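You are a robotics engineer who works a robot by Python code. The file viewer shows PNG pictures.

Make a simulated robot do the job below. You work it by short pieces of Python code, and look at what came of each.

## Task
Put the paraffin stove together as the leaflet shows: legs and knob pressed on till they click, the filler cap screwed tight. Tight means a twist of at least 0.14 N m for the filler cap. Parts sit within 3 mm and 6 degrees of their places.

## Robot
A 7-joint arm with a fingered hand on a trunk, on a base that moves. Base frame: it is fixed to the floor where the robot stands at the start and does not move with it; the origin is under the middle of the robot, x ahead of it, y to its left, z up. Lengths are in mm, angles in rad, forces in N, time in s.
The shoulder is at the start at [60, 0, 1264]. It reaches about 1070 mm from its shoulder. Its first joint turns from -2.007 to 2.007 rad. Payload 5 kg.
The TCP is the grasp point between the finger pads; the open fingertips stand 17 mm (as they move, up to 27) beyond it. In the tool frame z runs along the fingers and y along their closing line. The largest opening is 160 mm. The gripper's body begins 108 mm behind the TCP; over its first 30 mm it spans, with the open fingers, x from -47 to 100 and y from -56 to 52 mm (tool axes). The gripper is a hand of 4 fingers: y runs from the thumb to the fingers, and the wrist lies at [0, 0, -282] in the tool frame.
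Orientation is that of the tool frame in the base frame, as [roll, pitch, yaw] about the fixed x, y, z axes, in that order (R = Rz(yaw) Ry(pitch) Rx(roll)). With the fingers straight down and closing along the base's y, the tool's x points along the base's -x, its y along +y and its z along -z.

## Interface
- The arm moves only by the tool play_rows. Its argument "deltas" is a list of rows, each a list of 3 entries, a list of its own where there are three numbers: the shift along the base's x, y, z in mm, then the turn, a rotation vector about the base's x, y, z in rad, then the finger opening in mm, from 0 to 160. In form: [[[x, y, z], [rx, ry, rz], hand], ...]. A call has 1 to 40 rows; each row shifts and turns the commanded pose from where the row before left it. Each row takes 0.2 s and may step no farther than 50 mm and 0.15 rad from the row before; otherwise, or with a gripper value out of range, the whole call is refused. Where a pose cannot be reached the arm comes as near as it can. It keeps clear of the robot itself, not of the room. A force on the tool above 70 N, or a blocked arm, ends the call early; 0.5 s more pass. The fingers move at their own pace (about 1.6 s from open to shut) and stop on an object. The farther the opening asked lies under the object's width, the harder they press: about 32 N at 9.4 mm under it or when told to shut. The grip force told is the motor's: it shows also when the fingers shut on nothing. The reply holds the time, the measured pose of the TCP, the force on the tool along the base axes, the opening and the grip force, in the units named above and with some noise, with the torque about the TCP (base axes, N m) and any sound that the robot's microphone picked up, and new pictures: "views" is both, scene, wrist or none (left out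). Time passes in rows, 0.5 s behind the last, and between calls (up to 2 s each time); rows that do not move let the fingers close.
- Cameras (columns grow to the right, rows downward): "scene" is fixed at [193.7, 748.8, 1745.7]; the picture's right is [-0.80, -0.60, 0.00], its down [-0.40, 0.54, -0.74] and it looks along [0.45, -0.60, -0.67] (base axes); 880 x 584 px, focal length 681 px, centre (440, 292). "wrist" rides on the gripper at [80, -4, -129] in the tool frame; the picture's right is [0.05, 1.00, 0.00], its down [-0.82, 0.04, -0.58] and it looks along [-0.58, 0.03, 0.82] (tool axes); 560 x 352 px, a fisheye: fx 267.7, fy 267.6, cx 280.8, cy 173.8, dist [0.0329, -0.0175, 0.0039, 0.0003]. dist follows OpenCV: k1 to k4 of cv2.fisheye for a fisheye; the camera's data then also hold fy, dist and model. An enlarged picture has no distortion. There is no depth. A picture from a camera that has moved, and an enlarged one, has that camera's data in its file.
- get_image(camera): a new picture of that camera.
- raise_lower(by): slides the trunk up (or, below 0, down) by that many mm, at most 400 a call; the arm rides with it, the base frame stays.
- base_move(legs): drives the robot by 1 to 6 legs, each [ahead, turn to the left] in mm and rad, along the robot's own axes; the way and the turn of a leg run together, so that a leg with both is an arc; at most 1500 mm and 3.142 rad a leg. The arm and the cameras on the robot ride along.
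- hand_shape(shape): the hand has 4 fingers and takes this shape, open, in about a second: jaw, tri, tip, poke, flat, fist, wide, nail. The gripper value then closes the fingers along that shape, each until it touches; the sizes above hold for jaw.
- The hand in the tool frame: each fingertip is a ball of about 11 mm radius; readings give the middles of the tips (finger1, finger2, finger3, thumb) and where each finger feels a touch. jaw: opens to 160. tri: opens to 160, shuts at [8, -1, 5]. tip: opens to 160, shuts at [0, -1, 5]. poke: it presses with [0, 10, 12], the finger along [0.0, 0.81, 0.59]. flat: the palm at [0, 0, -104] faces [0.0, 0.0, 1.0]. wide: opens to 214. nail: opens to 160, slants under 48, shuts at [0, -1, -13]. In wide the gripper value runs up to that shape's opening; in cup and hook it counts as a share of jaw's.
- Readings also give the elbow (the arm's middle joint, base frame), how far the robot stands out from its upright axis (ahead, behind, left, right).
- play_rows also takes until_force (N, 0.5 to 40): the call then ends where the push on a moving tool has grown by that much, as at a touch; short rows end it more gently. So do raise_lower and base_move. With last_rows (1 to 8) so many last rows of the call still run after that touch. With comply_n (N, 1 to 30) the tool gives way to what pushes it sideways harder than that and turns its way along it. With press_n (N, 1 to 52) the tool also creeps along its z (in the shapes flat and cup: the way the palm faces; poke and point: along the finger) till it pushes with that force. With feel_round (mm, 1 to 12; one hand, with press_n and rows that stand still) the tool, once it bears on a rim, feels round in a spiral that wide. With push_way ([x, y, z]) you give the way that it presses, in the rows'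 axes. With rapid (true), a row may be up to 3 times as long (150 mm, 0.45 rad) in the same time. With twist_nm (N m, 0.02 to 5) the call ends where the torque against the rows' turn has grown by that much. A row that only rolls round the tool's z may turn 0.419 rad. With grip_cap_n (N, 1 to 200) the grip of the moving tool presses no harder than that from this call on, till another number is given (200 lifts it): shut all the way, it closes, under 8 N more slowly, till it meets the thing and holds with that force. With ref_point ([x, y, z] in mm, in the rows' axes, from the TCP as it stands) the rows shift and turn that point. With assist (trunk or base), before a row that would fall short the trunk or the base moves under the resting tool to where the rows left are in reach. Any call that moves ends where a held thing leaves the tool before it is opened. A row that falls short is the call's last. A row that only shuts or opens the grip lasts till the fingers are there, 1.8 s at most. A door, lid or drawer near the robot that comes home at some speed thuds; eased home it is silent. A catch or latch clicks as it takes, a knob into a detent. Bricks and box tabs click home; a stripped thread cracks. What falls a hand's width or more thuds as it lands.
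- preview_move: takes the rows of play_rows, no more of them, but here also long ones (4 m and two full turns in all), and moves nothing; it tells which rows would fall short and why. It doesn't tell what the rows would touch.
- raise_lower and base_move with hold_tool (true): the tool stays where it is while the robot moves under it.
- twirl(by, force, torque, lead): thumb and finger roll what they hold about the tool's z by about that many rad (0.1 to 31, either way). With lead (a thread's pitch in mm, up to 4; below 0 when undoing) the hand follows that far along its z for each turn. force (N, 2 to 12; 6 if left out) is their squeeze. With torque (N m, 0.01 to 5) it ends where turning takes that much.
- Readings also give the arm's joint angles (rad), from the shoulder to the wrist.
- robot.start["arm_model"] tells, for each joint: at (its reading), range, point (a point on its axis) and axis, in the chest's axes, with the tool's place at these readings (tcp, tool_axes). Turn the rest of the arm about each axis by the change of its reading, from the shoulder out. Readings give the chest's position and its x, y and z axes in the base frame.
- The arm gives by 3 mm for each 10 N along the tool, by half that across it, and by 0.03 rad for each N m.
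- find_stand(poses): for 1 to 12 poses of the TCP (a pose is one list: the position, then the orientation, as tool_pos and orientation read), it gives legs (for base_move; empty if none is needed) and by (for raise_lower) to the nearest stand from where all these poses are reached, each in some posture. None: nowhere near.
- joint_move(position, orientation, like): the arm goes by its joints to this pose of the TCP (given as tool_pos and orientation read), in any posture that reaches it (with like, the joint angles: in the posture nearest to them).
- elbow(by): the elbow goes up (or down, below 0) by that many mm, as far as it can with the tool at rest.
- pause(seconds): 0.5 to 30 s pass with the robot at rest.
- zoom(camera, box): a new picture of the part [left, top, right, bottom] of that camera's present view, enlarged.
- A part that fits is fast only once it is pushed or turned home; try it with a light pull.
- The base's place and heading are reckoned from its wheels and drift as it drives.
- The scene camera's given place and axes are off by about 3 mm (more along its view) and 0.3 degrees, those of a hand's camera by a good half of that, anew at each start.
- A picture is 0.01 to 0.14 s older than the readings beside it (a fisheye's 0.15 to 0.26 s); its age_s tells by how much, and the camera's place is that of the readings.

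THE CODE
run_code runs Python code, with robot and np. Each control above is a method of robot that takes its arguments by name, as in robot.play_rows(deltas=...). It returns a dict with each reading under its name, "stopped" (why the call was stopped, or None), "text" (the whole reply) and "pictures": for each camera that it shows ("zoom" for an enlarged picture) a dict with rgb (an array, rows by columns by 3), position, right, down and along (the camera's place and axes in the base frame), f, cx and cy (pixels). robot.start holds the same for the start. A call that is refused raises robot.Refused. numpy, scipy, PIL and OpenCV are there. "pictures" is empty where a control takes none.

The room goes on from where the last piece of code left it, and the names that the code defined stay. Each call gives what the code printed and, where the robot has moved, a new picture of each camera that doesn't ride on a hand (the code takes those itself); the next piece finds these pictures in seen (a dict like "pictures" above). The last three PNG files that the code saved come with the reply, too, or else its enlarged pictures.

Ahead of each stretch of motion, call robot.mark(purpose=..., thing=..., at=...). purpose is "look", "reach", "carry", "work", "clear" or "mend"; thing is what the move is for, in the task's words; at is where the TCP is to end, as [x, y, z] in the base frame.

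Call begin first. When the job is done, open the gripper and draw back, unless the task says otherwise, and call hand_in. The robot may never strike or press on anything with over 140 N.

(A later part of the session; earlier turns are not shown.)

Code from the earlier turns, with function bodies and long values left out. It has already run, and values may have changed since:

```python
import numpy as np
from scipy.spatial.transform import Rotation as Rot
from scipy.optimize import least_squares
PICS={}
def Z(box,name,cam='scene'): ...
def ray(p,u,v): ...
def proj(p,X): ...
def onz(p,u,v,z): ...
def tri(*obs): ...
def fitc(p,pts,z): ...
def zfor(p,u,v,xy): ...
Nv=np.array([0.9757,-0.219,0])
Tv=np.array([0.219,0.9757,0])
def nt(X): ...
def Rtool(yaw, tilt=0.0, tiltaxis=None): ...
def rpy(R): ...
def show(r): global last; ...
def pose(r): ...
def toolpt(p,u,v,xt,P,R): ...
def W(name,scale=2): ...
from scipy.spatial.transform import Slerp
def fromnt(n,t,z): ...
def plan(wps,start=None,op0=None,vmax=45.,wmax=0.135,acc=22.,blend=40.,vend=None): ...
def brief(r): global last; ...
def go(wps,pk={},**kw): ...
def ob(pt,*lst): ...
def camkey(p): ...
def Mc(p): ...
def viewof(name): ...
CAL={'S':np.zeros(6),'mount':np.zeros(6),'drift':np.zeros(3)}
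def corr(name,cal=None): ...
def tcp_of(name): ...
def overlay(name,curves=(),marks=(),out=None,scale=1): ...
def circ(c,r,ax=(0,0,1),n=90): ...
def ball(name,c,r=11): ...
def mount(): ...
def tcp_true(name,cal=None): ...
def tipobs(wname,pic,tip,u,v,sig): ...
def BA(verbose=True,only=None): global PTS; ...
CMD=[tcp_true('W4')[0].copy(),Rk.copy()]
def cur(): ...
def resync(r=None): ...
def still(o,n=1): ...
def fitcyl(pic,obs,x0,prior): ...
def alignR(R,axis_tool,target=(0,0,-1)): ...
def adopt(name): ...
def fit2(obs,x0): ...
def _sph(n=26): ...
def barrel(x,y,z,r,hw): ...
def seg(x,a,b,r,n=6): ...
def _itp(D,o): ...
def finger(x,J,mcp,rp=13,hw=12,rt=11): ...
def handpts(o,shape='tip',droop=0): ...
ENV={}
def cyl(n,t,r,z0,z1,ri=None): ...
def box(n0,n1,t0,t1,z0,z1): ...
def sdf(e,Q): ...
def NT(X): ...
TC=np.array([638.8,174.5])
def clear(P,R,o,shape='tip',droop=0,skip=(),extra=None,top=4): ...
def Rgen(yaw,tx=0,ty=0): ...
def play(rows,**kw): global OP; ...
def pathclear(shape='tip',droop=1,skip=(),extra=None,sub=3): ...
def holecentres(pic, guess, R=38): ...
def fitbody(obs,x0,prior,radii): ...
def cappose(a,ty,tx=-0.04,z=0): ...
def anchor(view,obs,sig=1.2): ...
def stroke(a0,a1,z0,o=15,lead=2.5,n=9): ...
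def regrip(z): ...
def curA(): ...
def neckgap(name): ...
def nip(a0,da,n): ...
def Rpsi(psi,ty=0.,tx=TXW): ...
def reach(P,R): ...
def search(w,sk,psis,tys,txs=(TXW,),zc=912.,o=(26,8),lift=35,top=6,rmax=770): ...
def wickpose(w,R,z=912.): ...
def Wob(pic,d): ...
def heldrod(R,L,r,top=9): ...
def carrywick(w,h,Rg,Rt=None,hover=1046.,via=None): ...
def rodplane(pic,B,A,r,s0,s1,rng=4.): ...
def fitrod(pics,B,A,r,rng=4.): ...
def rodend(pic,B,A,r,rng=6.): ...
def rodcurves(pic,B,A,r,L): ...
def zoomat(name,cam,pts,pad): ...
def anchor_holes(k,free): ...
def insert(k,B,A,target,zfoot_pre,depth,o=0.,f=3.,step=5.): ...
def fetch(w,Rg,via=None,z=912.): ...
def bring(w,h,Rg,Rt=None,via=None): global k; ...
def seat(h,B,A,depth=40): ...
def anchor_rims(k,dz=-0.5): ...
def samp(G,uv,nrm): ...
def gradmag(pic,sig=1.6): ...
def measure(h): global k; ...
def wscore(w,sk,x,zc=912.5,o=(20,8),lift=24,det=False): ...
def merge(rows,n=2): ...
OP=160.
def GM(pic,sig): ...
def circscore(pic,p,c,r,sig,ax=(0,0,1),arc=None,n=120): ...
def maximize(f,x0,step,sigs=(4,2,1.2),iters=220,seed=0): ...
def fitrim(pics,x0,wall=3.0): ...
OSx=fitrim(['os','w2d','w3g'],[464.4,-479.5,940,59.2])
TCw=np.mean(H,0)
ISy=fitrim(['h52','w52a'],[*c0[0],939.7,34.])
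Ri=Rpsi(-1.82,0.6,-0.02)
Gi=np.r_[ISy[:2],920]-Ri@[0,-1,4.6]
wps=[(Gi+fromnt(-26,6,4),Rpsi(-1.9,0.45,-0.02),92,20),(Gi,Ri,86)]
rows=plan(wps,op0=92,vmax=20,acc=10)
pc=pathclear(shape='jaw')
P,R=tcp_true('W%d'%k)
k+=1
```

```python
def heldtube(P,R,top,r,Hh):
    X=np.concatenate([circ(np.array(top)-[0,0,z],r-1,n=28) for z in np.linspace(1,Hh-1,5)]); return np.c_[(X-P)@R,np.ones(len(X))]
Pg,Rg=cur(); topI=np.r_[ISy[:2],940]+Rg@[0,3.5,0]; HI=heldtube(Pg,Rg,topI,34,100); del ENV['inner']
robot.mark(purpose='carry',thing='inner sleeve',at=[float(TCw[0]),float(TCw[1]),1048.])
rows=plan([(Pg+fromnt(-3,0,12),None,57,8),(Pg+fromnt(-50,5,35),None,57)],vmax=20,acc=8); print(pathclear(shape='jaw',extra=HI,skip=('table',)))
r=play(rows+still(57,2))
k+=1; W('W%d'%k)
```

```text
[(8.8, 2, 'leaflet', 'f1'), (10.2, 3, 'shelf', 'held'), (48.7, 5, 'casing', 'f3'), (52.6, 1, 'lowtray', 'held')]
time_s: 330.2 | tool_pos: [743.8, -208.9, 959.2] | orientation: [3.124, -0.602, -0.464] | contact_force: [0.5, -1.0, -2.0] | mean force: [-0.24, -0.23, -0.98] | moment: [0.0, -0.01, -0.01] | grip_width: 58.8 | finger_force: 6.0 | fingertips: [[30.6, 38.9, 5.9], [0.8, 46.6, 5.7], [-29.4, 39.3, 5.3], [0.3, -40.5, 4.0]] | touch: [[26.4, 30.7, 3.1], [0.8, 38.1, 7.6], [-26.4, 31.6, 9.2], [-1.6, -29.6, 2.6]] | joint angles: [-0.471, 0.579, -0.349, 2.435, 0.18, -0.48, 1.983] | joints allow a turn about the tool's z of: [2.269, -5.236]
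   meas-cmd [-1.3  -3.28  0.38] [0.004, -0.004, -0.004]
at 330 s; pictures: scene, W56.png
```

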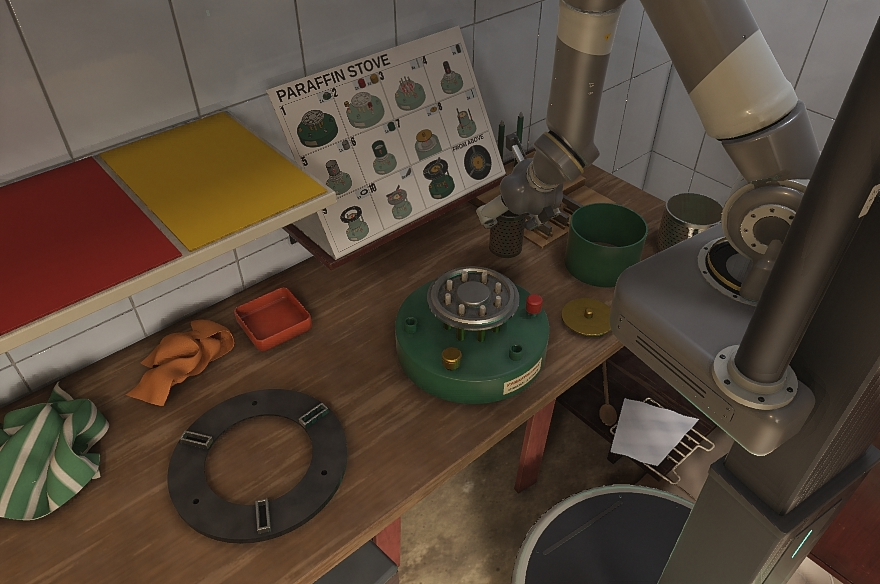

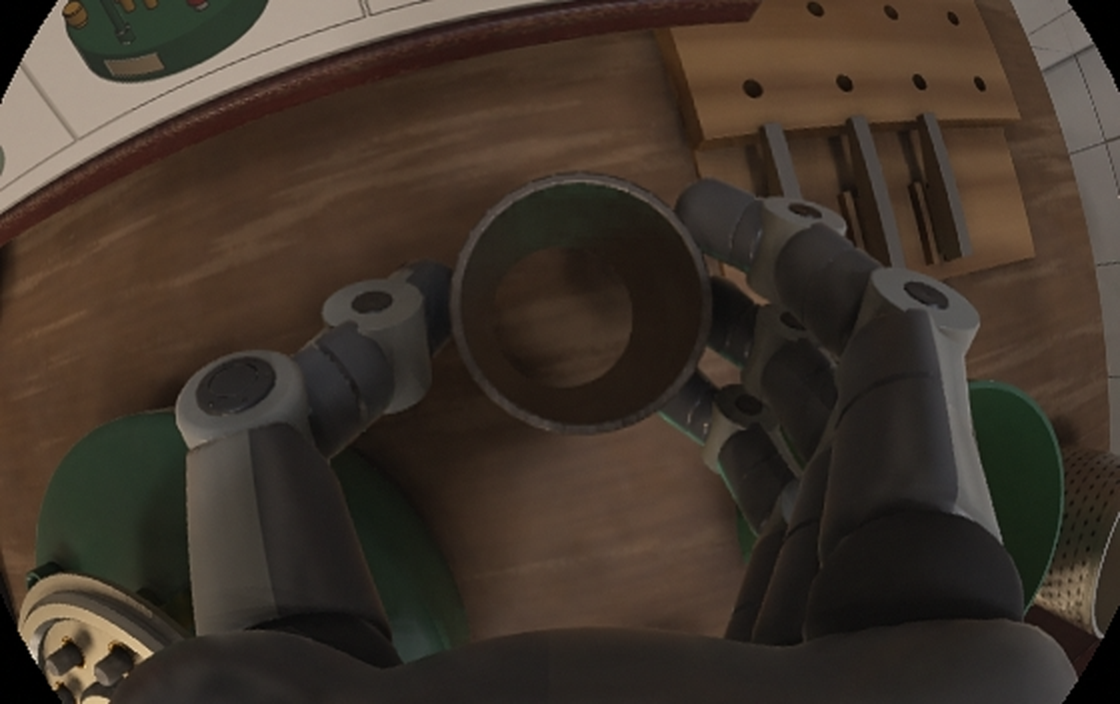

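```python
axI=Rg.T@(np.r_[topI[:2],920]-Pg)   # point on the sleeve's axis at the pinch
def at(c,z,R,a): return np.r_[c[:2],z]-R@a
R1=Rpsi(-0.9,0.6,-0.02); R2=Rpsi(0.1,0.6,-0.02)
wps=[(at(fromnt(760,-20,0),1078,R1,axI),R1,57,50),(at(TCw,1085,R2,axI),R2,57,20),(at(TCw,1066,R2,axI),R2,57)]
rows=plan(wps,acc=12,vend=10); pc=pathclear(shape='jaw',extra=HI); pv=robot.preview_move(deltas=rows+[[[0,0,-25],[0,0,0],57]])['text']; print(len(rows),pc,pv)
assert pc[0][0]>2 and pv.startswith('every')
r=play(rows)
k+=1; W('W%d'%k); Z([190,70,390,270],'w%da'%k,'wrist'); Z([415,215,535,335],'h%d'%k)
```

```text
19 [(8.9, 19, 'in0', 'held'), (8.9, 19, 'in2', 'held'), (8.9, 19, 'in6', 'held'), (10.2, 19, 'in4', 'held'), (15.9, 18, 'in1', 'held')] every row is in reach
fingertips at the last pose, as now bent (base frame): [[700.0, 48.0, 1058.0], [704.0, 23.0, 1041.0], [694.0, -1.0, 1023.0], [618.0, 32.0, 1041.0]]
time_s: 334.5 | tool_pos: [658.0, 26.4, 1070.6] | orientation: [3.122, -0.602, 1.455] | contact_force: [0.0, -0.2, -0.3] | moment: [0.05, -0.01, 0.01] | grip_width: 58.7 | finger_force: 5.8 | fingertips: [[30.6, 38.9, 5.9], [0.8, 46.6, 5.7], [-29.4, 39.3, 5.3], [0.3, -40.5, 4.0]] | touch: [[26.0, 31.5, 3.5], [1.3, 37.5, 6.4], [-27.0, 29.8, 8.4], [-0.7, -29.7, 3.3]] | joint angles: [0.066, 0.274, 0.234, 2.365, -2.051, -0.862, 2.578] | joints allow a turn about the tool's z of: [0.349, -6.109]
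   meas-cmd [-1.01 -2.01  0.78] [0.003, 0.004, -0.006]
at 335 s; pictures: scene, W57.png, w57a.png, h57.png
```

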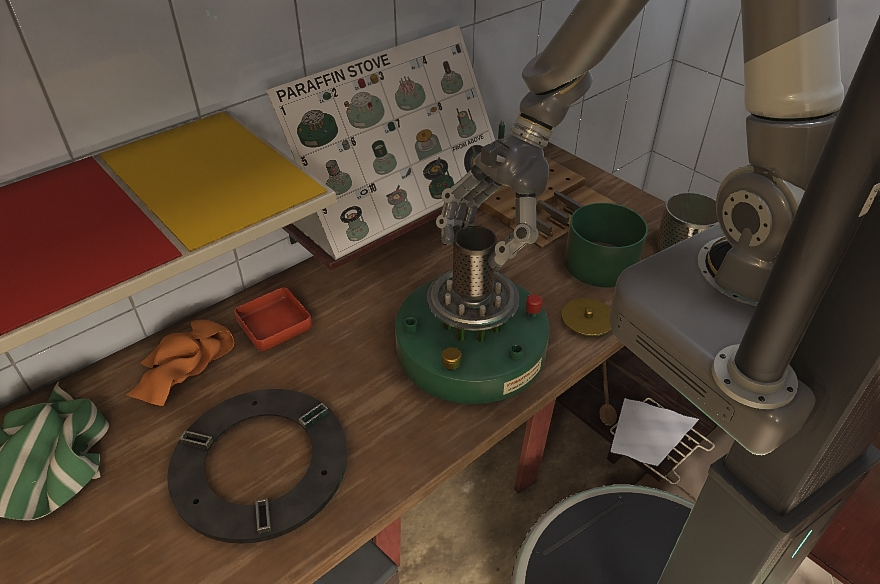

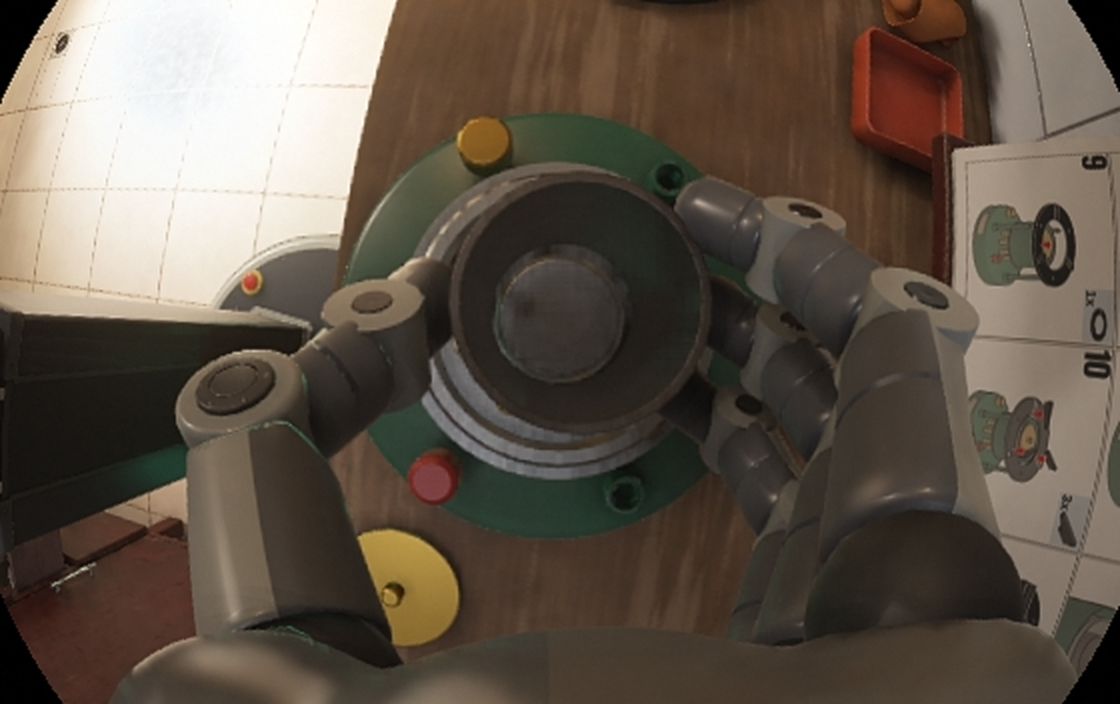

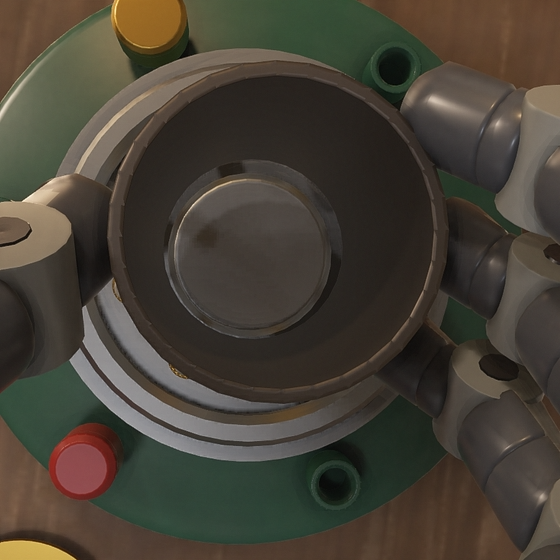

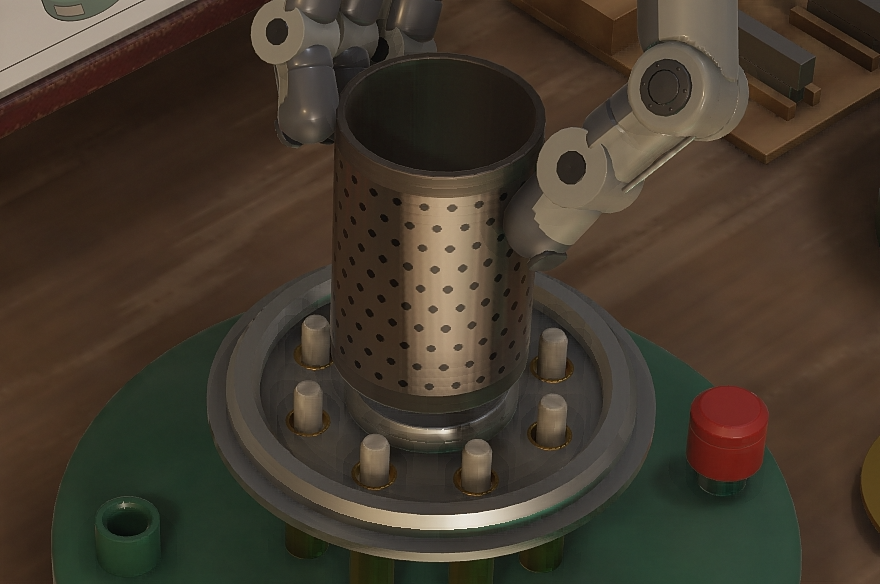

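```python
def fitring_fixed(pics,x0,circles,step=(1,1,1)):
    ps={p:corr(p) for p in pics}
    f=lambda x,sg: sum(circscore(p,ps[p],x[:3]+[0,0,h],r,sg) for p in pics for h,r in circles)
    return maximize(f,x0,step,iters=120)
Z([385,300,565,420],'tk7')
SC=fitrim(['w39d'],[693.3,-72.3,922.6,11.5],wall=2.5); print(fitc(corr('w39d'),[(166,300),(388,262),(300,162),(260,405)],922.6))
SK={'C':onz(corr('w39d'),276,284,922.6),'B':onz(corr('tk7'),*(np.array([645,234])+[-1,0.5]),922.6),'A':onz(corr('tk7'),127.5,102,922.6)}
for n,X in SK.items(): d=X[:2]-TCw[:2]; print(n,X,np.linalg.norm(d),np.degrees(np.arctan2(d[1],d[0])))
FEAT={'knob':np.array([586.7,-50.15,940.2]),'cap':np.array([629.95,135.55,932.0])}
def anchor_circ(view,pic,circles,sd=(1.5,1.5,1.0)):
    def f(x,sg):
        cal=dict(CAL); cal[view]=np.r_[x,0,0,0]; p=corr(pic,cal)
        return sum(circscore(pic,p,c,r,sg) for c,r in circles)-0.002*np.sum(((x-[0,.8,-.5])/sd)**2)
    x,b=maximize(f,[0,.8,-.5],[1,1,.7],iters=100); CAL[view]=np.r_[x,0,0,0]; print('anchor',view,x)
TANKC=[(TCw+[0,0,9],27.3),(FEAT['knob'],11.1),(FEAT['cap'],14.)]+[(X,11.3) for X in SK.values()]
anchor_circ('w57','w57a',TANKC)
def axis(x): a=np.array([x[3],x[4],1.]); return a/np.linalg.norm(a)
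def fittube(spec,x0):
    """x = foot centre(3), lean(2); spec: (pic,height,radius,arc)"""
    ps={s[0]:corr(s[0]) for s in spec}
    f=lambda x,sg: sum(circscore(p,ps[p],x[:3]+axis(x)*h,r,sg,axis(x),arc) for p,h,r,arc in spec)
    return maximize(f,x0,[1,1,1,.01,.01],iters=260)
P,R=tcp_true('W57'); print(P-CMD[0])
x,b=fittube([('w57a',100,34,None),('w57a',100,31,None),('w57a',0,31,None),('h57',100,34,None),('h57',100,31,None),('h57',0,34,(1,0.1))],np.r_[TCw[:2],986,0,0]); print(x[:3]-TCw,x[3:].round(4).tolist(),b)
for pic in('w57a','h57'): overlay(pic,[circ(x[:3]+axis(x)*h,r,axis(x)) for h,r in((100,34),(0,31 if pic[0]=='w' else 34))]+[circ(c,r) for c,r in TANKC])
```

```text
[693.27 -73.07 922.26  10.85   1.4 ] [692.42  80.53 922.26] 1.0
(array([693.4 , -72.93]), np.float64(11.36), array([-0.1, -0.1,  0.1,  0.1]))
C [693.66 -72.8  922.6 ] 108.25088544655226 -72.9244323464668
B [556.28  53.82 922.6 ] 108.10285763508341 167.635565370272
A [737.15 108.14 922.6 ] 108.01624816227643 45.821569866506266
anchor w57 [1.34 1.74 0.43]
[ 0.04 -0.11  0.09]
[ 1.13  0.62 22.05] [0.0053, -0.0171] 2.595369919905537
at 335 s; pictures: tk7.png, w57a_o.png, h57_o.png
```

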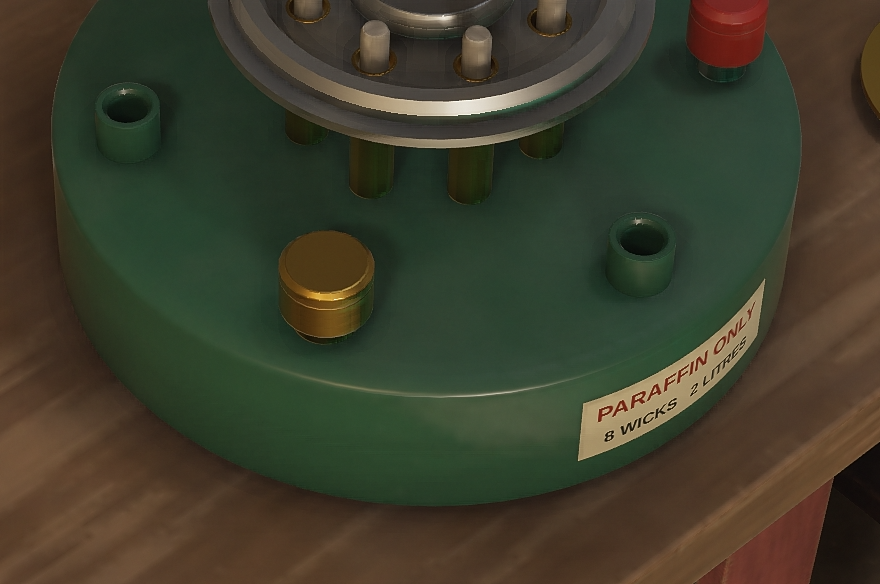

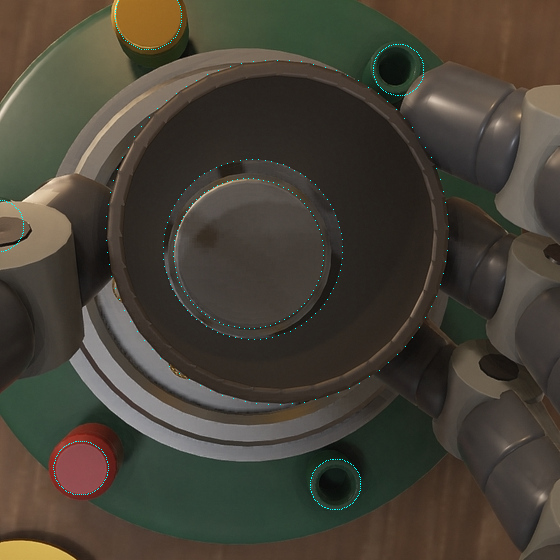

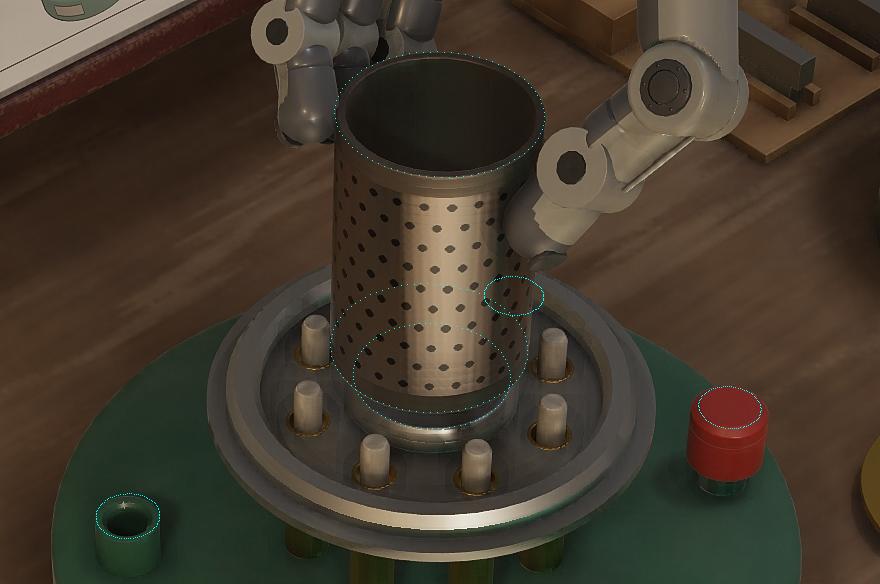

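```python
def lower(k,B,A,target,zpre,depth,o,f=3.,step=3.):
    P,R=tcp_true('W%d'%k); Bt=R.T@(B-P); dR=alignR(R,R.T@-A)@R.T
    CMD[0]=P.copy(); Rn=dR@CMD[1]; Pp=np.r_[target[:2],zpre]-dR@R@Bt
    rows=plan([(Pp,Rn,o)],vmax=6,acc=8); r=play(rows)
    n=int(np.ceil(depth/step)); r=play([[[0,0,-depth/n],[0,0,0],float(o)]]*n,until_force=f)
    F=CMD[0]+dR@R@Bt; print('foot now',F); return F
F=lower(57,x[:3],axis(x),TCw,980,20,57)
Z([415,215,535,335],'h58')
overlay('h58',[circ(TCw+[0,0,h],34) for h in(0,100)])
```

```text
time_s: 335.4 | tool_pos: [656.9, 27.0, 1062.5] | orientation: [3.107, -0.593, 1.471] | contact_force: [0.2, 0.8, -1.9] | moment: [0.01, 0.02, 0.01] | grip_width: 58.7 | finger_force: 5.9 | fingertips: [[30.6, 38.9, 5.9], [0.8, 46.6, 5.7], [-29.4, 39.3, 5.3], [0.3, -40.5, 4.0]] | touch: [[26.4, 31.0, 3.5], [0.8, 38.0, 7.4], [-26.2, 29.6, 8.9], [-0.9, -30.6, 3.0]] | joint angles: [0.059, 0.284, 0.237, 2.375, -2.049, -0.829, 2.545] | joints allow a turn about the tool's z of: [0.349, -6.109]
   meas-cmd [-0.58 -2.09 -0.22] [0.009, -0.003, 0.002]
time_s: 337.3 | tool_pos: [657.9, 27.0, 1048.4] | orientation: [3.108, -0.59, 1.47] | contact_force: [0.8, -0.2, 1.3] | moment: [-0.03, 0.01, -0.02] | grip_width: 57.6 | finger_force: 5.6 | fingertips: [[30.6, 38.9, 5.9], [-0.5, 45.7, 7.2], [-29.4, 39.3, 5.3], [-0.6, -41.1, 4.5]] | touch: [[25.7, 30.5, 3.3], [0.3, 37.6, 7.6], [-26.0, 29.3, 9.0], [-1.4, -30.0, 4.2]] | joint angles: [0.059, 0.321, 0.236, 2.377, -2.033, -0.794, 2.492] | joints allow a turn about the tool's z of: [0.524, -6.109] | stopped in row 7: the force on the tool changed by as much as was asked; the commanded pose now lies on the row's line, as far along as the tool got
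foot now [661.88  30.67 965.66]
at 337 s; pictures: scene, h58.png, h58_o.png
```

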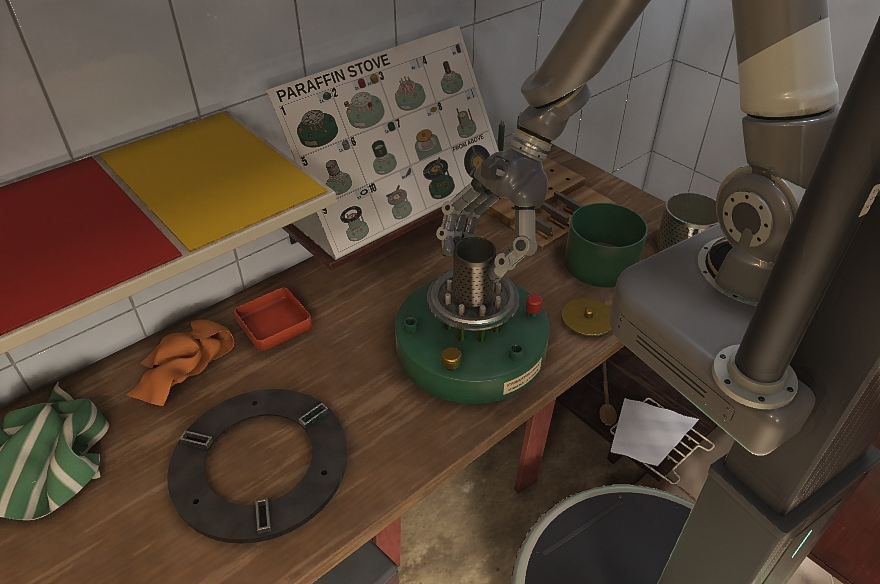

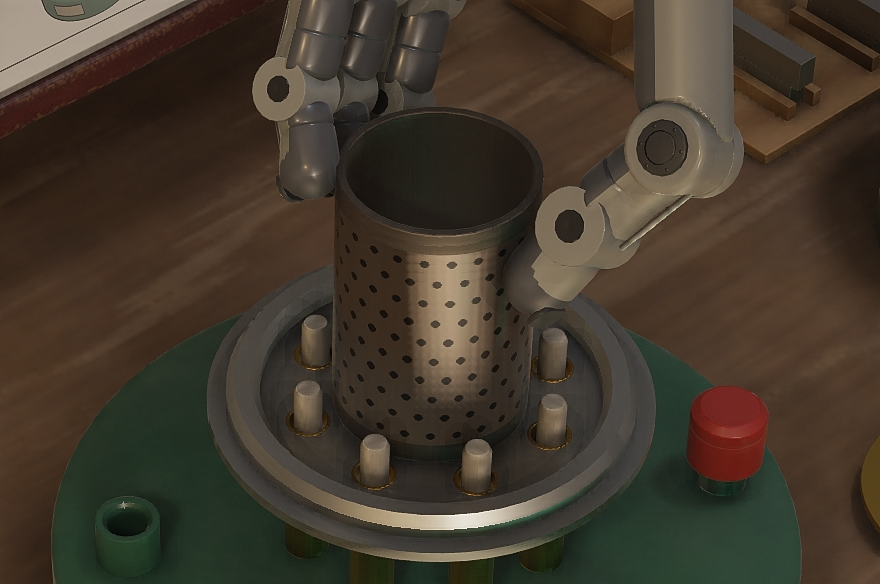

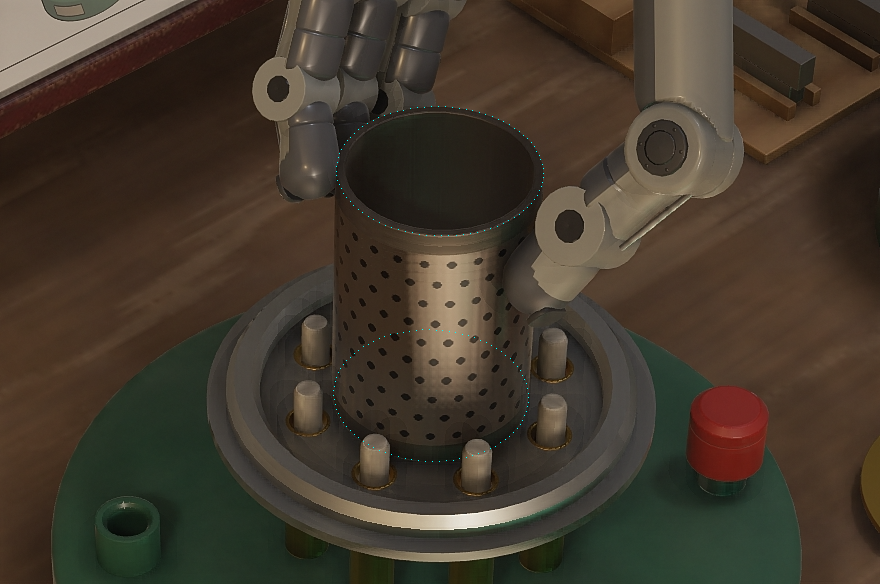

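```python
AM=robot.start['arm_model']; Q0=np.array(AM['at']); RNG=np.array(AM['range']); AXS=np.array(AM['axis']); AXS/=np.linalg.norm(AXS,axis=1)[:,None]; PNT=np.array(AM['point'])
def FK(q,ch=None):
    ch=ch or last; C=np.array(ch['chest axes']); c=np.array(ch['chest position'])
    Rm=np.eye(3); t=np.zeros(3); pts=[]
    for i in range(7):
        pts.append(Rm@PNT[i]+t); Ri_=Rot.from_rotvec(AXS[i]*(q[i]-Q0[i])).as_matrix(); t=t+Rm@(PNT[i]-Ri_@PNT[i]); Rm=Rm@Ri_
    Rt=Rm@np.array(AM['tool_axes']).T; Cw=C.T
    return Cw@(Rm@np.array(AM['tcp'])+t)+c, Cw@Rt, [Cw@p+c for p in pts]
P,R,pts=FK(last['joint angles']); print(P,last['tool_pos'],Rot.from_matrix(R@pose(last)[1].T).magnitude(),pts[3],last['elbow'])
def IK(P,R,q0,w=0.3):
    q0=np.array(q0,float)
    def res(q):
        a,b,_=FK(q); return np.r_[a-P,300*Rot.from_matrix(b@R.T).as_rotvec(),w*(q-q0)]
    s=least_squares(res,np.clip(q0,RNG[:,0]+1e-3,RNG[:,1]-1e-3),bounds=(RNG[:,0],RNG[:,1])); return s.x,np.abs(s.fun[:6]).max()
ENV['innerS']=cyl(*TC,34,965,1065,31)
P,R=cur(); Pup=P-R[:,2]*25+[0,0,75]
qa,e=IK(Pup,R,last['joint angles']); print(qa,e)
for psi in(-2.1,-1.5,-1.0,-0.42):
    Ro=Rpsi(psi,0,-0.015); Po=np.r_[OSx[:2],1040]
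    qb,e=IK(Po,Ro,[0.6,0.45,-0.2,2.0,0,0.8,1.0]); 
    path=[FK(qa+(qb-qa)*s) for s in np.linspace(0,1,21)]
    print(psi,qb,round(e,2),min(clear(a,b,140,shape='jaw',top=1)[0] for a,b,_ in path),[nt(a).round().tolist() for a,b,_ in path[::4]])
```

```text
[ 657.8    26.61 1050.24] [657.9, 27.0, 1048.4] 0.0021839359650288282 [ 423.83 -114.27 1619.56] [421.2, -114.3, 1619.2]
[ 0.08  0.09  0.22  2.33 -2.11 -1.07  2.81] 0.000206858658202691
-2.1 [ 0.61  0.4  -0.21  2.08 -0.09  0.77  0.89] 0.0 (40.7, 'leaflet', 'f1tip') [[636.0, 159.0, 1144.0], [799.0, 63.0, 1165.0], [859.0, -138.0, 1162.0], [783.0, -323.0, 1125.0], [646.0, -396.0, 1073.0], [558.0, -366.0, 1040.0]]
-1.5 [ 0.73  0.39 -0.07  2.09 -0.17  0.76  0.36] 0.0 (42.2, 'leaflet', 'f1tip') [[636.0, 159.0, 1144.0], [797.0, 65.0, 1165.0], [858.0, -132.0, 1164.0], [787.0, -316.0, 1128.0], [652.0, -394.0, 1076.0], [558.0, -366.0, 1040.0]]
-1.0 [ 0.83  0.39  0.05  2.09 -0.23  0.75 -0.09] 0.0 (42.8, 'leaflet', 'f3tip') [[636.0, 159.0, 1144.0], [795.0, 66.0, 1164.0], [857.0, -128.0, 1164.0], [790.0, -312.0, 1129.0], [655.0, -392.0, 1076.0], [558.0, -366.0, 1040.0]]
-0.42 [ 0.96  0.4   0.18  2.09 -0.3   0.76 -0.62] 0.0 (42.1, 'leaflet', 'f3tip') [[636.0, 159.0, 1144.0], [794.0, 67.0, 1163.0], [857.0, -125.0, 1163.0], [792.0, -309.0, 1129.0], [659.0, -391.0, 1076.0], [558.0, -366.0, 1040.0]]
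at 337 s; pictures: none, as the robot has not moved
```

```python
def Rlean(psi,az,m,tx=-0.015):
    d=np.cos(az)*Nv+np.sin(az)*Tv     # the wrist leans toward d
    return Rot.from_rotvec(np.cross([0,0,1.],d)*m).as_matrix()@Rpsi(psi,0,tx)
def simq(q0,every=1,show=True):
    q=np.array(q0,float); out=[]
    ps=plan.poses
    for i in range(1,len(ps)):
        sl=Slerp([0,1],Rot.from_matrix([ps[i-1][1],ps[i][1]]))
        for s in(0.5,1): q,e=IK(ps[i-1][0]*(1-s)+ps[i][0]*s,sl(s).as_matrix(),q,w=3)
        out.append(q); 
        if show and i%every==0: print(i,q.round(2).tolist(),round(e,1),round(reach(*ps[i][:2])))
    return out
Ro=Rpsi(-0.7,0,-0.015); Go=np.r_[OSx[:2],924.]
P,R=cur()
wps=[(P-R[:,2]*22+[0,0,55],R,100,25),(fromnt(720,20,1115),Rlean(-0.2,-2.35,0.62),120,80),(fromnt(700,-210,1050),Rlean(-0.5,-3.5,0.62),145,80),(fromnt(590,-345,1005),Rlean(-0.7,-3.95,0.5),150,30),(Go+[0,0,58],Ro,150)]
rows=plan(wps,op0=95,wmax=0.13); print(len(rows),pathclear(shape='jaw'),robot.preview_move(deltas=rows)['text']); qs=simq(last['joint angles'])
```

```text
21 [(9.5, 1, 'innerS', 'f2tip'), (13.3, 16, 'outer', 'thtip'), (23.0, 15, 'casing', 'thtip'), (41.6, 1, 'in0', 'f3tip'), (46.0, 1, 'platering', 'f3tip')] would fall short: row 12 (row 12: joint 4 at its end (1 is at the shoulder); short by 11.0 mm and 0.035 rad; another posture of the arm reaches the last pose; with assist the robot looks for a place from which the rows are in reach)
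fingertips at the last pose, as now bent (base frame): [[511.0, -496.0, 976.0], [491.0, -520.0, 975.0], [463.0, -532.0, 976.0], [439.0, -450.0, 977.0]]
1 [0.05, 0.29, 0.23, 2.38, -2.05, -0.81, 2.54] 0.0 364
2 [0.06, 0.21, 0.22, 2.36, -2.08, -0.91, 2.64] 0.0 369
3 [0.09, 0.13, 0.2, 2.36, -2.09, -0.97, 2.7] 0.0 371
4 [0.13, 0.1, 0.16, 2.39, -2.06, -0.89, 2.61] 0.0 361
5 [0.17, 0.09, 0.13, 2.41, -2.0, -0.81, 2.49] 0.0 353
6 [0.22, 0.09, 0.09, 2.44, -1.89, -0.73, 2.33] 0.0 342
7 [0.26, 0.09, 0.07, 2.47, -1.79, -0.64, 2.17] 0.0 332
8 [0.28, 0.09, 0.04, 2.49, -1.78, -0.52, 2.08] 0.0 326
9 [0.3, 0.11, 0.02, 2.51, -1.67, -0.4, 1.89] 0.0 317
10 [0.32, 0.13, -0.0, 2.53, -1.39, -0.31, 1.54] 0.1 310
11 [0.21, 0.17, -0.16, 2.55, -0.9, -0.29, 1.04] 0.1 303
12 [0.05, 0.23, -0.37, 2.57, -0.49, -0.37, 0.7] 1.8 293
13 [0.09, 0.27, -0.4, 2.55, -0.51, -0.37, 0.69] 0.0 302
14 [0.15, 0.31, -0.43, 2.54, -0.55, -0.35, 0.69] 0.0 308
15 [0.21, 0.35, -0.46, 2.52, -0.58, -0.34, 0.69] 0.0 315
16 [0.26, 0.4, -0.49, 2.49, -0.59, -0.33, 0.69] 0.0 325
17 [0.75, 0.37, -0.0, 2.4, -0.93, -0.04, 0.78] 0.2 356
18 [1.17, 0.44, 0.44, 2.31, -0.8, 0.26, 0.41] 0.0 389
19 [1.26, 0.51, 0.54, 2.2, -0.74, 0.48, 0.21] 0.0 423
20 [1.28, 0.57, 0.56, 2.13, -0.73, 0.63, 0.1] 0.0 449
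21 [1.28, 0.59, 0.56, 2.1, -0.73, 0.68, 0.07] 0.0 458
at 337 s; pictures: scene
```

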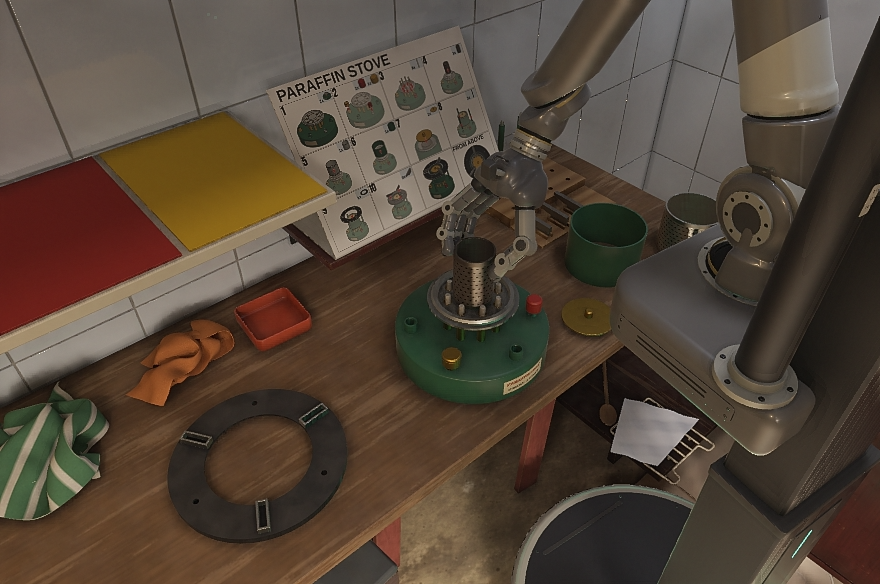

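```python
import inspect
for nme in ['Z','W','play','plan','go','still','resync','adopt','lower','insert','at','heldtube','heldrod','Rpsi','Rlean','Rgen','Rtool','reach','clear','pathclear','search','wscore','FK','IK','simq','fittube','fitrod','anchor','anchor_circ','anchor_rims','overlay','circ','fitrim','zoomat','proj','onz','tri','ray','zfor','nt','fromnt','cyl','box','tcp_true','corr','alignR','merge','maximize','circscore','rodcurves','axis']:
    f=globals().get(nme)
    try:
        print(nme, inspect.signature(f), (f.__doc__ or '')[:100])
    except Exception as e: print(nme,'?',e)
print(list(ENV.keys()))
print(cur(), OP)
print(list(PICS.keys())[-20:])
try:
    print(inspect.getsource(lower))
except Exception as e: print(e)
p=robot.get_image(camera='scene')
from PIL import Image
Image.fromarray(p['pictures']['scene']['rgb']).save('now.png')
```

```text
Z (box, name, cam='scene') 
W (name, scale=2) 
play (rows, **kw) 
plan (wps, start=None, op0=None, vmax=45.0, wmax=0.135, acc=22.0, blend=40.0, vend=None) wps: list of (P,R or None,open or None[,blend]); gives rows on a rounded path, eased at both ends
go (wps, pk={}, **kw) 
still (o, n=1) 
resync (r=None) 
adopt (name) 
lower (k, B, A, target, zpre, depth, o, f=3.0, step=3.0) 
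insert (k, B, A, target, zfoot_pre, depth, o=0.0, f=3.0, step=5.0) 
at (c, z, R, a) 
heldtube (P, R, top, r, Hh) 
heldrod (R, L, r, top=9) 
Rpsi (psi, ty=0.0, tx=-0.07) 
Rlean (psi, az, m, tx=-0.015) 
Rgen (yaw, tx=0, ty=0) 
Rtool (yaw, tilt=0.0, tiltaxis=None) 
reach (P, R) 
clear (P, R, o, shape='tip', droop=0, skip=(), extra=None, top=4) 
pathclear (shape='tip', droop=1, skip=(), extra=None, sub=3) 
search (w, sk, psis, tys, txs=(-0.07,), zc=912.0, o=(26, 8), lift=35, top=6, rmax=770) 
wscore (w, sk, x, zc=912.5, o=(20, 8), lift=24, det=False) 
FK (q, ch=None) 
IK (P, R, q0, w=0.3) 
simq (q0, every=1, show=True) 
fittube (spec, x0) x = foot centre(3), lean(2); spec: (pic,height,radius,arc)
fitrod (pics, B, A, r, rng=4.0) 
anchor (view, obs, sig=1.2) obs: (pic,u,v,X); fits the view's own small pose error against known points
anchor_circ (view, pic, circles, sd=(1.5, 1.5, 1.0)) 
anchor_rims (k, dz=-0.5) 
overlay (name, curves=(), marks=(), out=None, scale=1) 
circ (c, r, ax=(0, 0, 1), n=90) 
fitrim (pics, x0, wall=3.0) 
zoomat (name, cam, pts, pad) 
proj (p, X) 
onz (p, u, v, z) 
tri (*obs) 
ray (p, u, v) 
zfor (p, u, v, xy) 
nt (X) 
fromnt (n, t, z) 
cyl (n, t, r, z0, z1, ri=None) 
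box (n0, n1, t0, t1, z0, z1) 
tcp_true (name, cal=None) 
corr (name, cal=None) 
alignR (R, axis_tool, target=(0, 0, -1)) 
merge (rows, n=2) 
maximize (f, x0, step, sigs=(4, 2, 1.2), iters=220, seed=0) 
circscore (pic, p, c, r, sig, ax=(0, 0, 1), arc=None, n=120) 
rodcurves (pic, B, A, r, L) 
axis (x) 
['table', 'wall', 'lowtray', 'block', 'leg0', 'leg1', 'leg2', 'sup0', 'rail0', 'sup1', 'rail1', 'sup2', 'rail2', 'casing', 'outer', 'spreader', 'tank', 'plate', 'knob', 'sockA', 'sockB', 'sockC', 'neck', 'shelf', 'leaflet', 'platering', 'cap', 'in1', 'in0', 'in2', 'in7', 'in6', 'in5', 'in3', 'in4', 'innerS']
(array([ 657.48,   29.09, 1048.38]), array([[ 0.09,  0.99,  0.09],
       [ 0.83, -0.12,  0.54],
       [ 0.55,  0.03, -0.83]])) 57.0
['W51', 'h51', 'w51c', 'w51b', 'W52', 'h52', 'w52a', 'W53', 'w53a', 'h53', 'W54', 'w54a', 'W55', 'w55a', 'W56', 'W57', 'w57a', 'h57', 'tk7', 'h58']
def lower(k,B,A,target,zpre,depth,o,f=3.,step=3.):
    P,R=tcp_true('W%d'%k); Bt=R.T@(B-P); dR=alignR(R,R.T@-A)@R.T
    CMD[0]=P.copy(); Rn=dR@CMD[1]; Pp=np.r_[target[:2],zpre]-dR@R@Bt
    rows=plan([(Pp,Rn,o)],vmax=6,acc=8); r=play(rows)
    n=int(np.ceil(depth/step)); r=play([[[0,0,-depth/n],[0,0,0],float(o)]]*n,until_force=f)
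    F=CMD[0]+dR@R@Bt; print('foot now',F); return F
at 337 s; pictures: now.png
```

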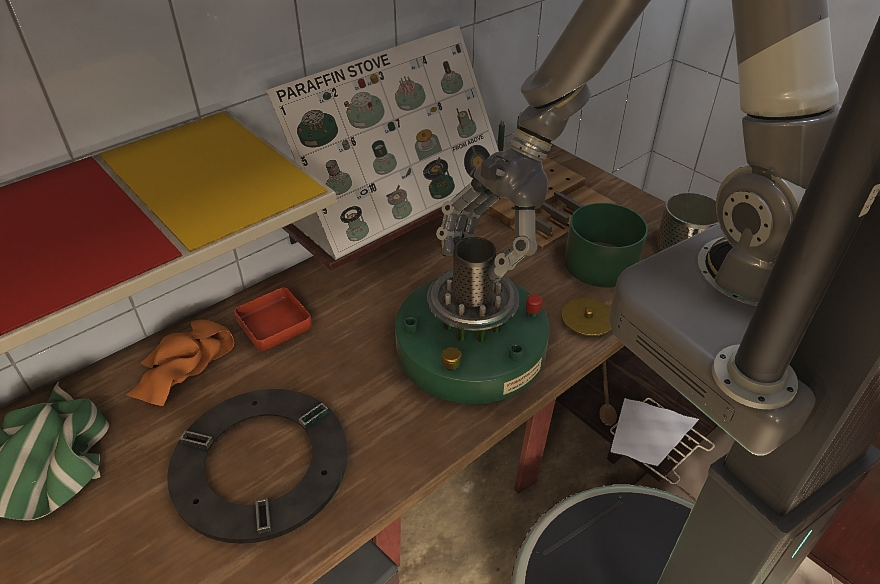

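```python
P,R=cur()
Ro=Rpsi(-0.7,0,-0.015); Go=np.r_[OSx[:2],924.]
def trypath(n1,n2,n3,z1=1115,z2=1050,z3=1005):
    wps=[(P-R[:,2]*22+[0,0,55],R,100,25),(fromnt(n1,20,z1),Rlean(-0.2,-2.35,0.62),120,80),(fromnt(n2,-210,z2),Rlean(-0.5,-3.5,0.62),145,80),(fromnt(n3,-345,z3),Rlean(-0.7,-3.95,0.5),150,30),(Go+[0,0,58],Ro,150)]
    rows=plan(wps,op0=95)
    print(len(rows),pathclear('jaw'))
    print([round(reach(p[0],p[1])) for p in plan.poses])
    print(robot.preview_move(deltas=rows)['text'])
    return wps,rows
wps,rows=trypath(750,745,610)
q0=last['joint angles'] if 'joint angles' in last else None
print(last.keys())
```

```text
21 [(9.5, 1, 'innerS', 'f2tip'), (12.7, 17, 'outer', 'thtip'), (19.3, 15, 'casing', 'thtip'), (41.6, 1, 'in0', 'f3tip'), (46.1, 1, 'platering', 'f3tip')]
[364, 364, 369, 374, 371, 370, 365, 360, 357, 350, 345, 339, 331, 335, 334, 335, 338, 361, 392, 425, 449, 458]
every row is in reach
fingertips at the last pose, as now bent (base frame): [[511.0, -496.0, 976.0], [491.0, -520.0, 975.0], [463.0, -532.0, 976.0], [439.0, -450.0, 977.0]]
dict_keys(['stopped', 'text', 'time_s', 'tool_pos', 'orientation', 'contact_force', 'moment', 'grip_width', 'finger_force', 'shape', 'fingertips', 'touch', 'joint angles', 'elbow', "joints allow a turn about the tool's z of", 'trunk travel left (down, up)', 'robot x, y, heading', 'stands out', 'chest position', 'chest axes', 'stopped in row 7', 'pictures'])
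at 337 s; pictures: scene
```

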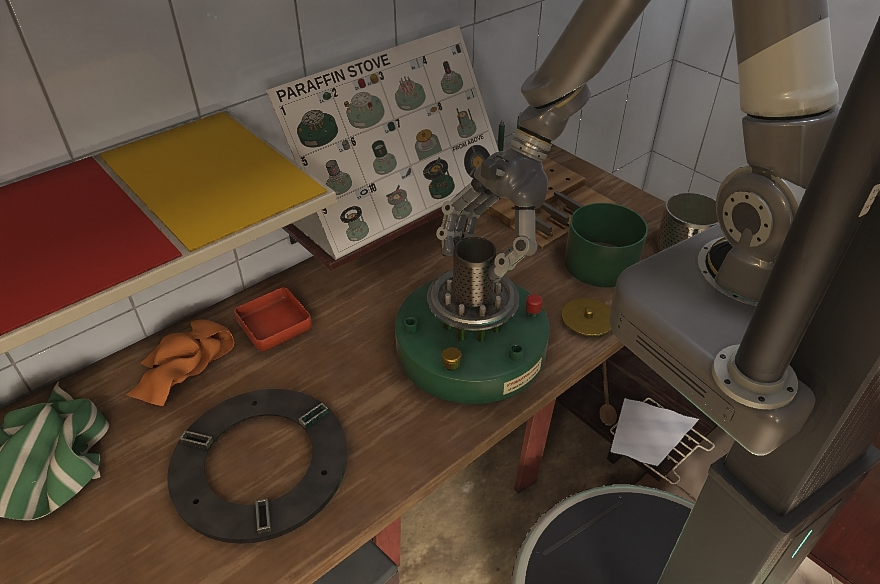

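```python
_=simq(last['joint angles'],every=2)
print(robot.start['arm_model'])
```

```text
2 [0.06, 0.21, 0.22, 2.36, -2.08, -0.91, 2.65] 0.0 369
4 [0.13, 0.13, 0.16, 2.36, -2.06, -0.89, 2.62] 0.0 371
6 [0.22, 0.14, 0.11, 2.38, -1.91, -0.72, 2.36] 0.0 365
8 [0.26, 0.16, 0.06, 2.4, -1.81, -0.49, 2.13] 0.0 357
10 [0.3, 0.2, 0.03, 2.43, -1.42, -0.26, 1.6] 0.1 345
12 [-0.09, 0.31, -0.46, 2.47, -0.53, -0.35, 0.81] 0.0 331
14 [0.04, 0.36, -0.5, 2.46, -0.62, -0.33, 0.83] 0.0 334
16 [0.15, 0.42, -0.55, 2.45, -0.67, -0.33, 0.83] 0.0 338
18 [0.15, 0.5, -0.66, 2.3, -1.9, -0.39, 2.03] 0.0 392
20 [0.11, 0.66, -0.8, 2.13, -2.11, -0.75, 2.41] 0.0 449
{'at': [0.73321, 0.59725, -0.70686, 1.37933, -0.06999, 1.55491, 2.79968], 'range': [[-1.95477, 1.95477], [-0.31416, 2.70526], [-2.56563, 2.56563], [0.03491, 2.56563], [-2.86234, 2.86234], [-2.86234, 2.86234], [-3.00197, 3.00197]], 'point': [[60.0, 0.1, -99.9], [60.0, 0.2, 0.1], [108.5, -43.5, 96.0], [222.9, -181.1, 303.1], [252.9, -309.5, 305.4], [282.7, -565.8, 235.3], [282.7, -565.7, 165.3]], 'axis': [[0.0, -0.0001, -1.0], [0.6693, 0.743, -0.0001], [0.4178, -0.3763, 0.827], [0.9079, 0.2056, -0.3652], [0.1116, -0.9585, -0.2623], [0.8156, -0.2899, -0.5008], [-0.0007, 0.0002, -1.0]], 'slides': [False, False, False, False, False, False, False], 'tcp': [282.5, -565.7, -46.4], 'tool_axes': [[-1.0, -0.0005, 0.0007], [-0.0005, 1.0, 0.0002], [-0.0007, 0.0002, -1.0]]}
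at 337 s; pictures: none, as the robot has not moved
```

```python
def mk(a2,a3,m2=0.62,m3=0.5,n1=740,n2=735,n3=610):
    return [(P-R[:,2]*22+[0,0,55],R,100,25),(fromnt(n1,20,1115),Rlean(-0.2,-2.45,0.62),120,80),(fromnt(n2,-210,1050),Rlean(-0.5,a2,m2),145,80),(fromnt(n3,-345,1010),Rlean(-0.7,a3,m3),150,30),(Go+[0,0,58],Ro,150)]
for a2 in(-3.3,-3.5,-3.7,-3.9):
  for a3 in(-3.8,-4.0,-4.2,-4.4,-4.6):
    rows=plan(mk(a2,a3),op0=95); qs=simq(last['joint angles'],show=False)
    print(a2,a3,len(rows),qs[-1].round(2).tolist(),min(round(reach(p[0],p[1])) for p in plan.poses), round(max(np.abs(np.diff(qs,axis=0)).max(1)),2))
```

```text
-3.3 -3.8 21 [0.15, 0.66, -0.76, 2.1, -2.18, -0.77, 2.48] 330 0.66
-3.3 -4.0 21 [1.25, 0.58, 0.52, 2.1, -0.69, 0.67, 0.04] 330 0.51
-3.3 -4.2 21 [1.09, 0.54, 0.34, 2.1, -0.49, 0.63, -0.1] 330 0.48
-3.3 -4.4 21 [1.0, 0.52, 0.23, 2.1, -0.38, 0.61, -0.19] 330 0.46
-3.3 -4.6 22 [0.97, 0.52, 0.2, 2.1, -0.35, 0.61, -0.22] 331 0.39
-3.5 -3.8 21 [0.14, 0.67, -0.78, 2.1, -2.16, -0.78, 2.47] 322 0.63
-3.5 -4.0 21 [1.24, 0.57, 0.52, 2.1, -0.68, 0.67, 0.03] 322 0.5
-3.5 -4.2 21 [1.06, 0.53, 0.31, 2.1, -0.46, 0.62, -0.13] 322 0.45
-3.5 -4.4 21 [0.94, 0.52, 0.16, 2.1, -0.31, 0.61, -0.25] 322 0.44
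-3.5 -4.6 21 [0.87, 0.51, 0.08, 2.1, -0.23, 0.6, -0.32] 322 0.45
-3.7 -3.8 21 [0.07, 0.71, -0.87, 2.1, -2.06, -0.84, 2.42] 323 0.61
-3.7 -4.0 21 [0.09, 0.7, -0.83, 2.1, -2.09, -0.81, 2.43] 323 0.86
-3.7 -4.2 21 [1.12, 0.54, 0.37, 2.1, -0.53, 0.63, -0.08] 323 0.61
-3.7 -4.4 21 [0.98, 0.52, 0.21, 2.1, -0.36, 0.61, -0.21] 323 0.61
-3.7 -4.6 21 [0.88, 0.51, 0.1, 2.1, -0.24, 0.6, -0.31] 323 0.61
-3.9 -3.8 22 [0.68, 0.52, -0.13, 2.1, -2.85, -0.6, 2.95] 329 0.23
-3.9 -4.0 22 [0.49, 0.54, -0.35, 2.1, -2.63, -0.63, 2.78] 331 0.25
-3.9 -4.2 22 [0.25, 0.61, -0.63, 2.1, -2.32, -0.71, 2.56] 333 0.36
-3.9 -4.4 22 [1.31, 0.6, 0.6, 2.1, -0.77, 0.69, 0.09] 333 0.59
-3.9 -4.6 22 [1.27, 0.58, 0.55, 2.1, -0.71, 0.68, 0.05] 333 0.44
at 337 s; pictures: none, as the robot has not moved
```

```python
wps=mk(-3.3,-4.4); wps[-1]=(Go+[0,0,62],Ro,150)
rows=plan(wps,op0=95); print(pathclear('jaw')); pv=robot.preview_move(deltas=rows); print(pv['text'])
if 'every row' in pv['text'] and pathclear('jaw')[0][0]>6:
    robot.mark(purpose='clear',thing='inner sleeve',at=list(map(float,wps[0][0])))
    r=play(still(95))
    robot.mark(purpose='reach',thing='outer sleeve',at=list(map(float,Go)))
    r=play(rows); print(r['joint angles'],r['elbow'])
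    k=59; W('W59')
```

```text
[(9.5, 1, 'innerS', 'f2tip'), (21.4, 17, 'outer', 'thtip'), (27.9, 15, 'casing', 'thtip'), (41.7, 1, 'in0', 'f3tip'), (46.2, 1, 'platering', 'f3tip')]
every row is in reach
fingertips at the last pose, as now bent (base frame): [[511.0, -496.0, 980.0], [491.0, -520.0, 979.0], [463.0, -532.0, 980.0], [439.0, -450.0, 981.0]]
time_s: 338.6 | tool_pos: [657.8, 27.2, 1048.2] | orientation: [3.109, -0.592, 1.47] | contact_force: [0.4, -0.7, 0.0] | mean force: [0.27, -0.2, 0.02] | moment: [0.0, -0.03, 0.03] | grip_width: 94.0 | finger_force: 0.0 | fingertips: [[29.4, 58.2, 5.9], [0.0, 58.6, 6.3], [-30.4, 57.9, 5.6], [-0.2, -60.8, 4.0]] | joint angles: [0.059, 0.321, 0.236, 2.379, -2.032, -0.792, 2.492] | joints allow a turn about the tool's z of: [0.524, -6.109]
   meas-cmd [ 0.32 -1.89 -0.18] [0.009, -0.001, 0.002]
time_s: 343.9 | tool_pos: [463.4, -482.9, 985.9] | orientation: [3.126, -0.009, 0.647] | contact_force: [-0.1, -0.7, 0.2] | moment: [0.02, 0.02, 0.01] | grip_width: 149.1 | finger_force: 0.0 | fingertips: [[30.3, 84.7, 5.9], [0.0, 84.9, 6.5], [-29.9, 85.1, 6.8], [-0.4, -88.3, 3.9]] | joint angles: [1.018, 0.518, 0.244, 2.089, -0.37, 0.628, -0.215] | joints allow a turn about the tool's z of: [5.236, -3.316]
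   meas-cmd [-1.25 -3.05 -0.1 ] [0.005, -0.008, -0.003]
[1.018, 0.518, 0.244, 2.089, -0.37, 0.628, -0.215] [328.6, -280.8, 1578.3]
at 344 s; pictures: scene, W59.png
```

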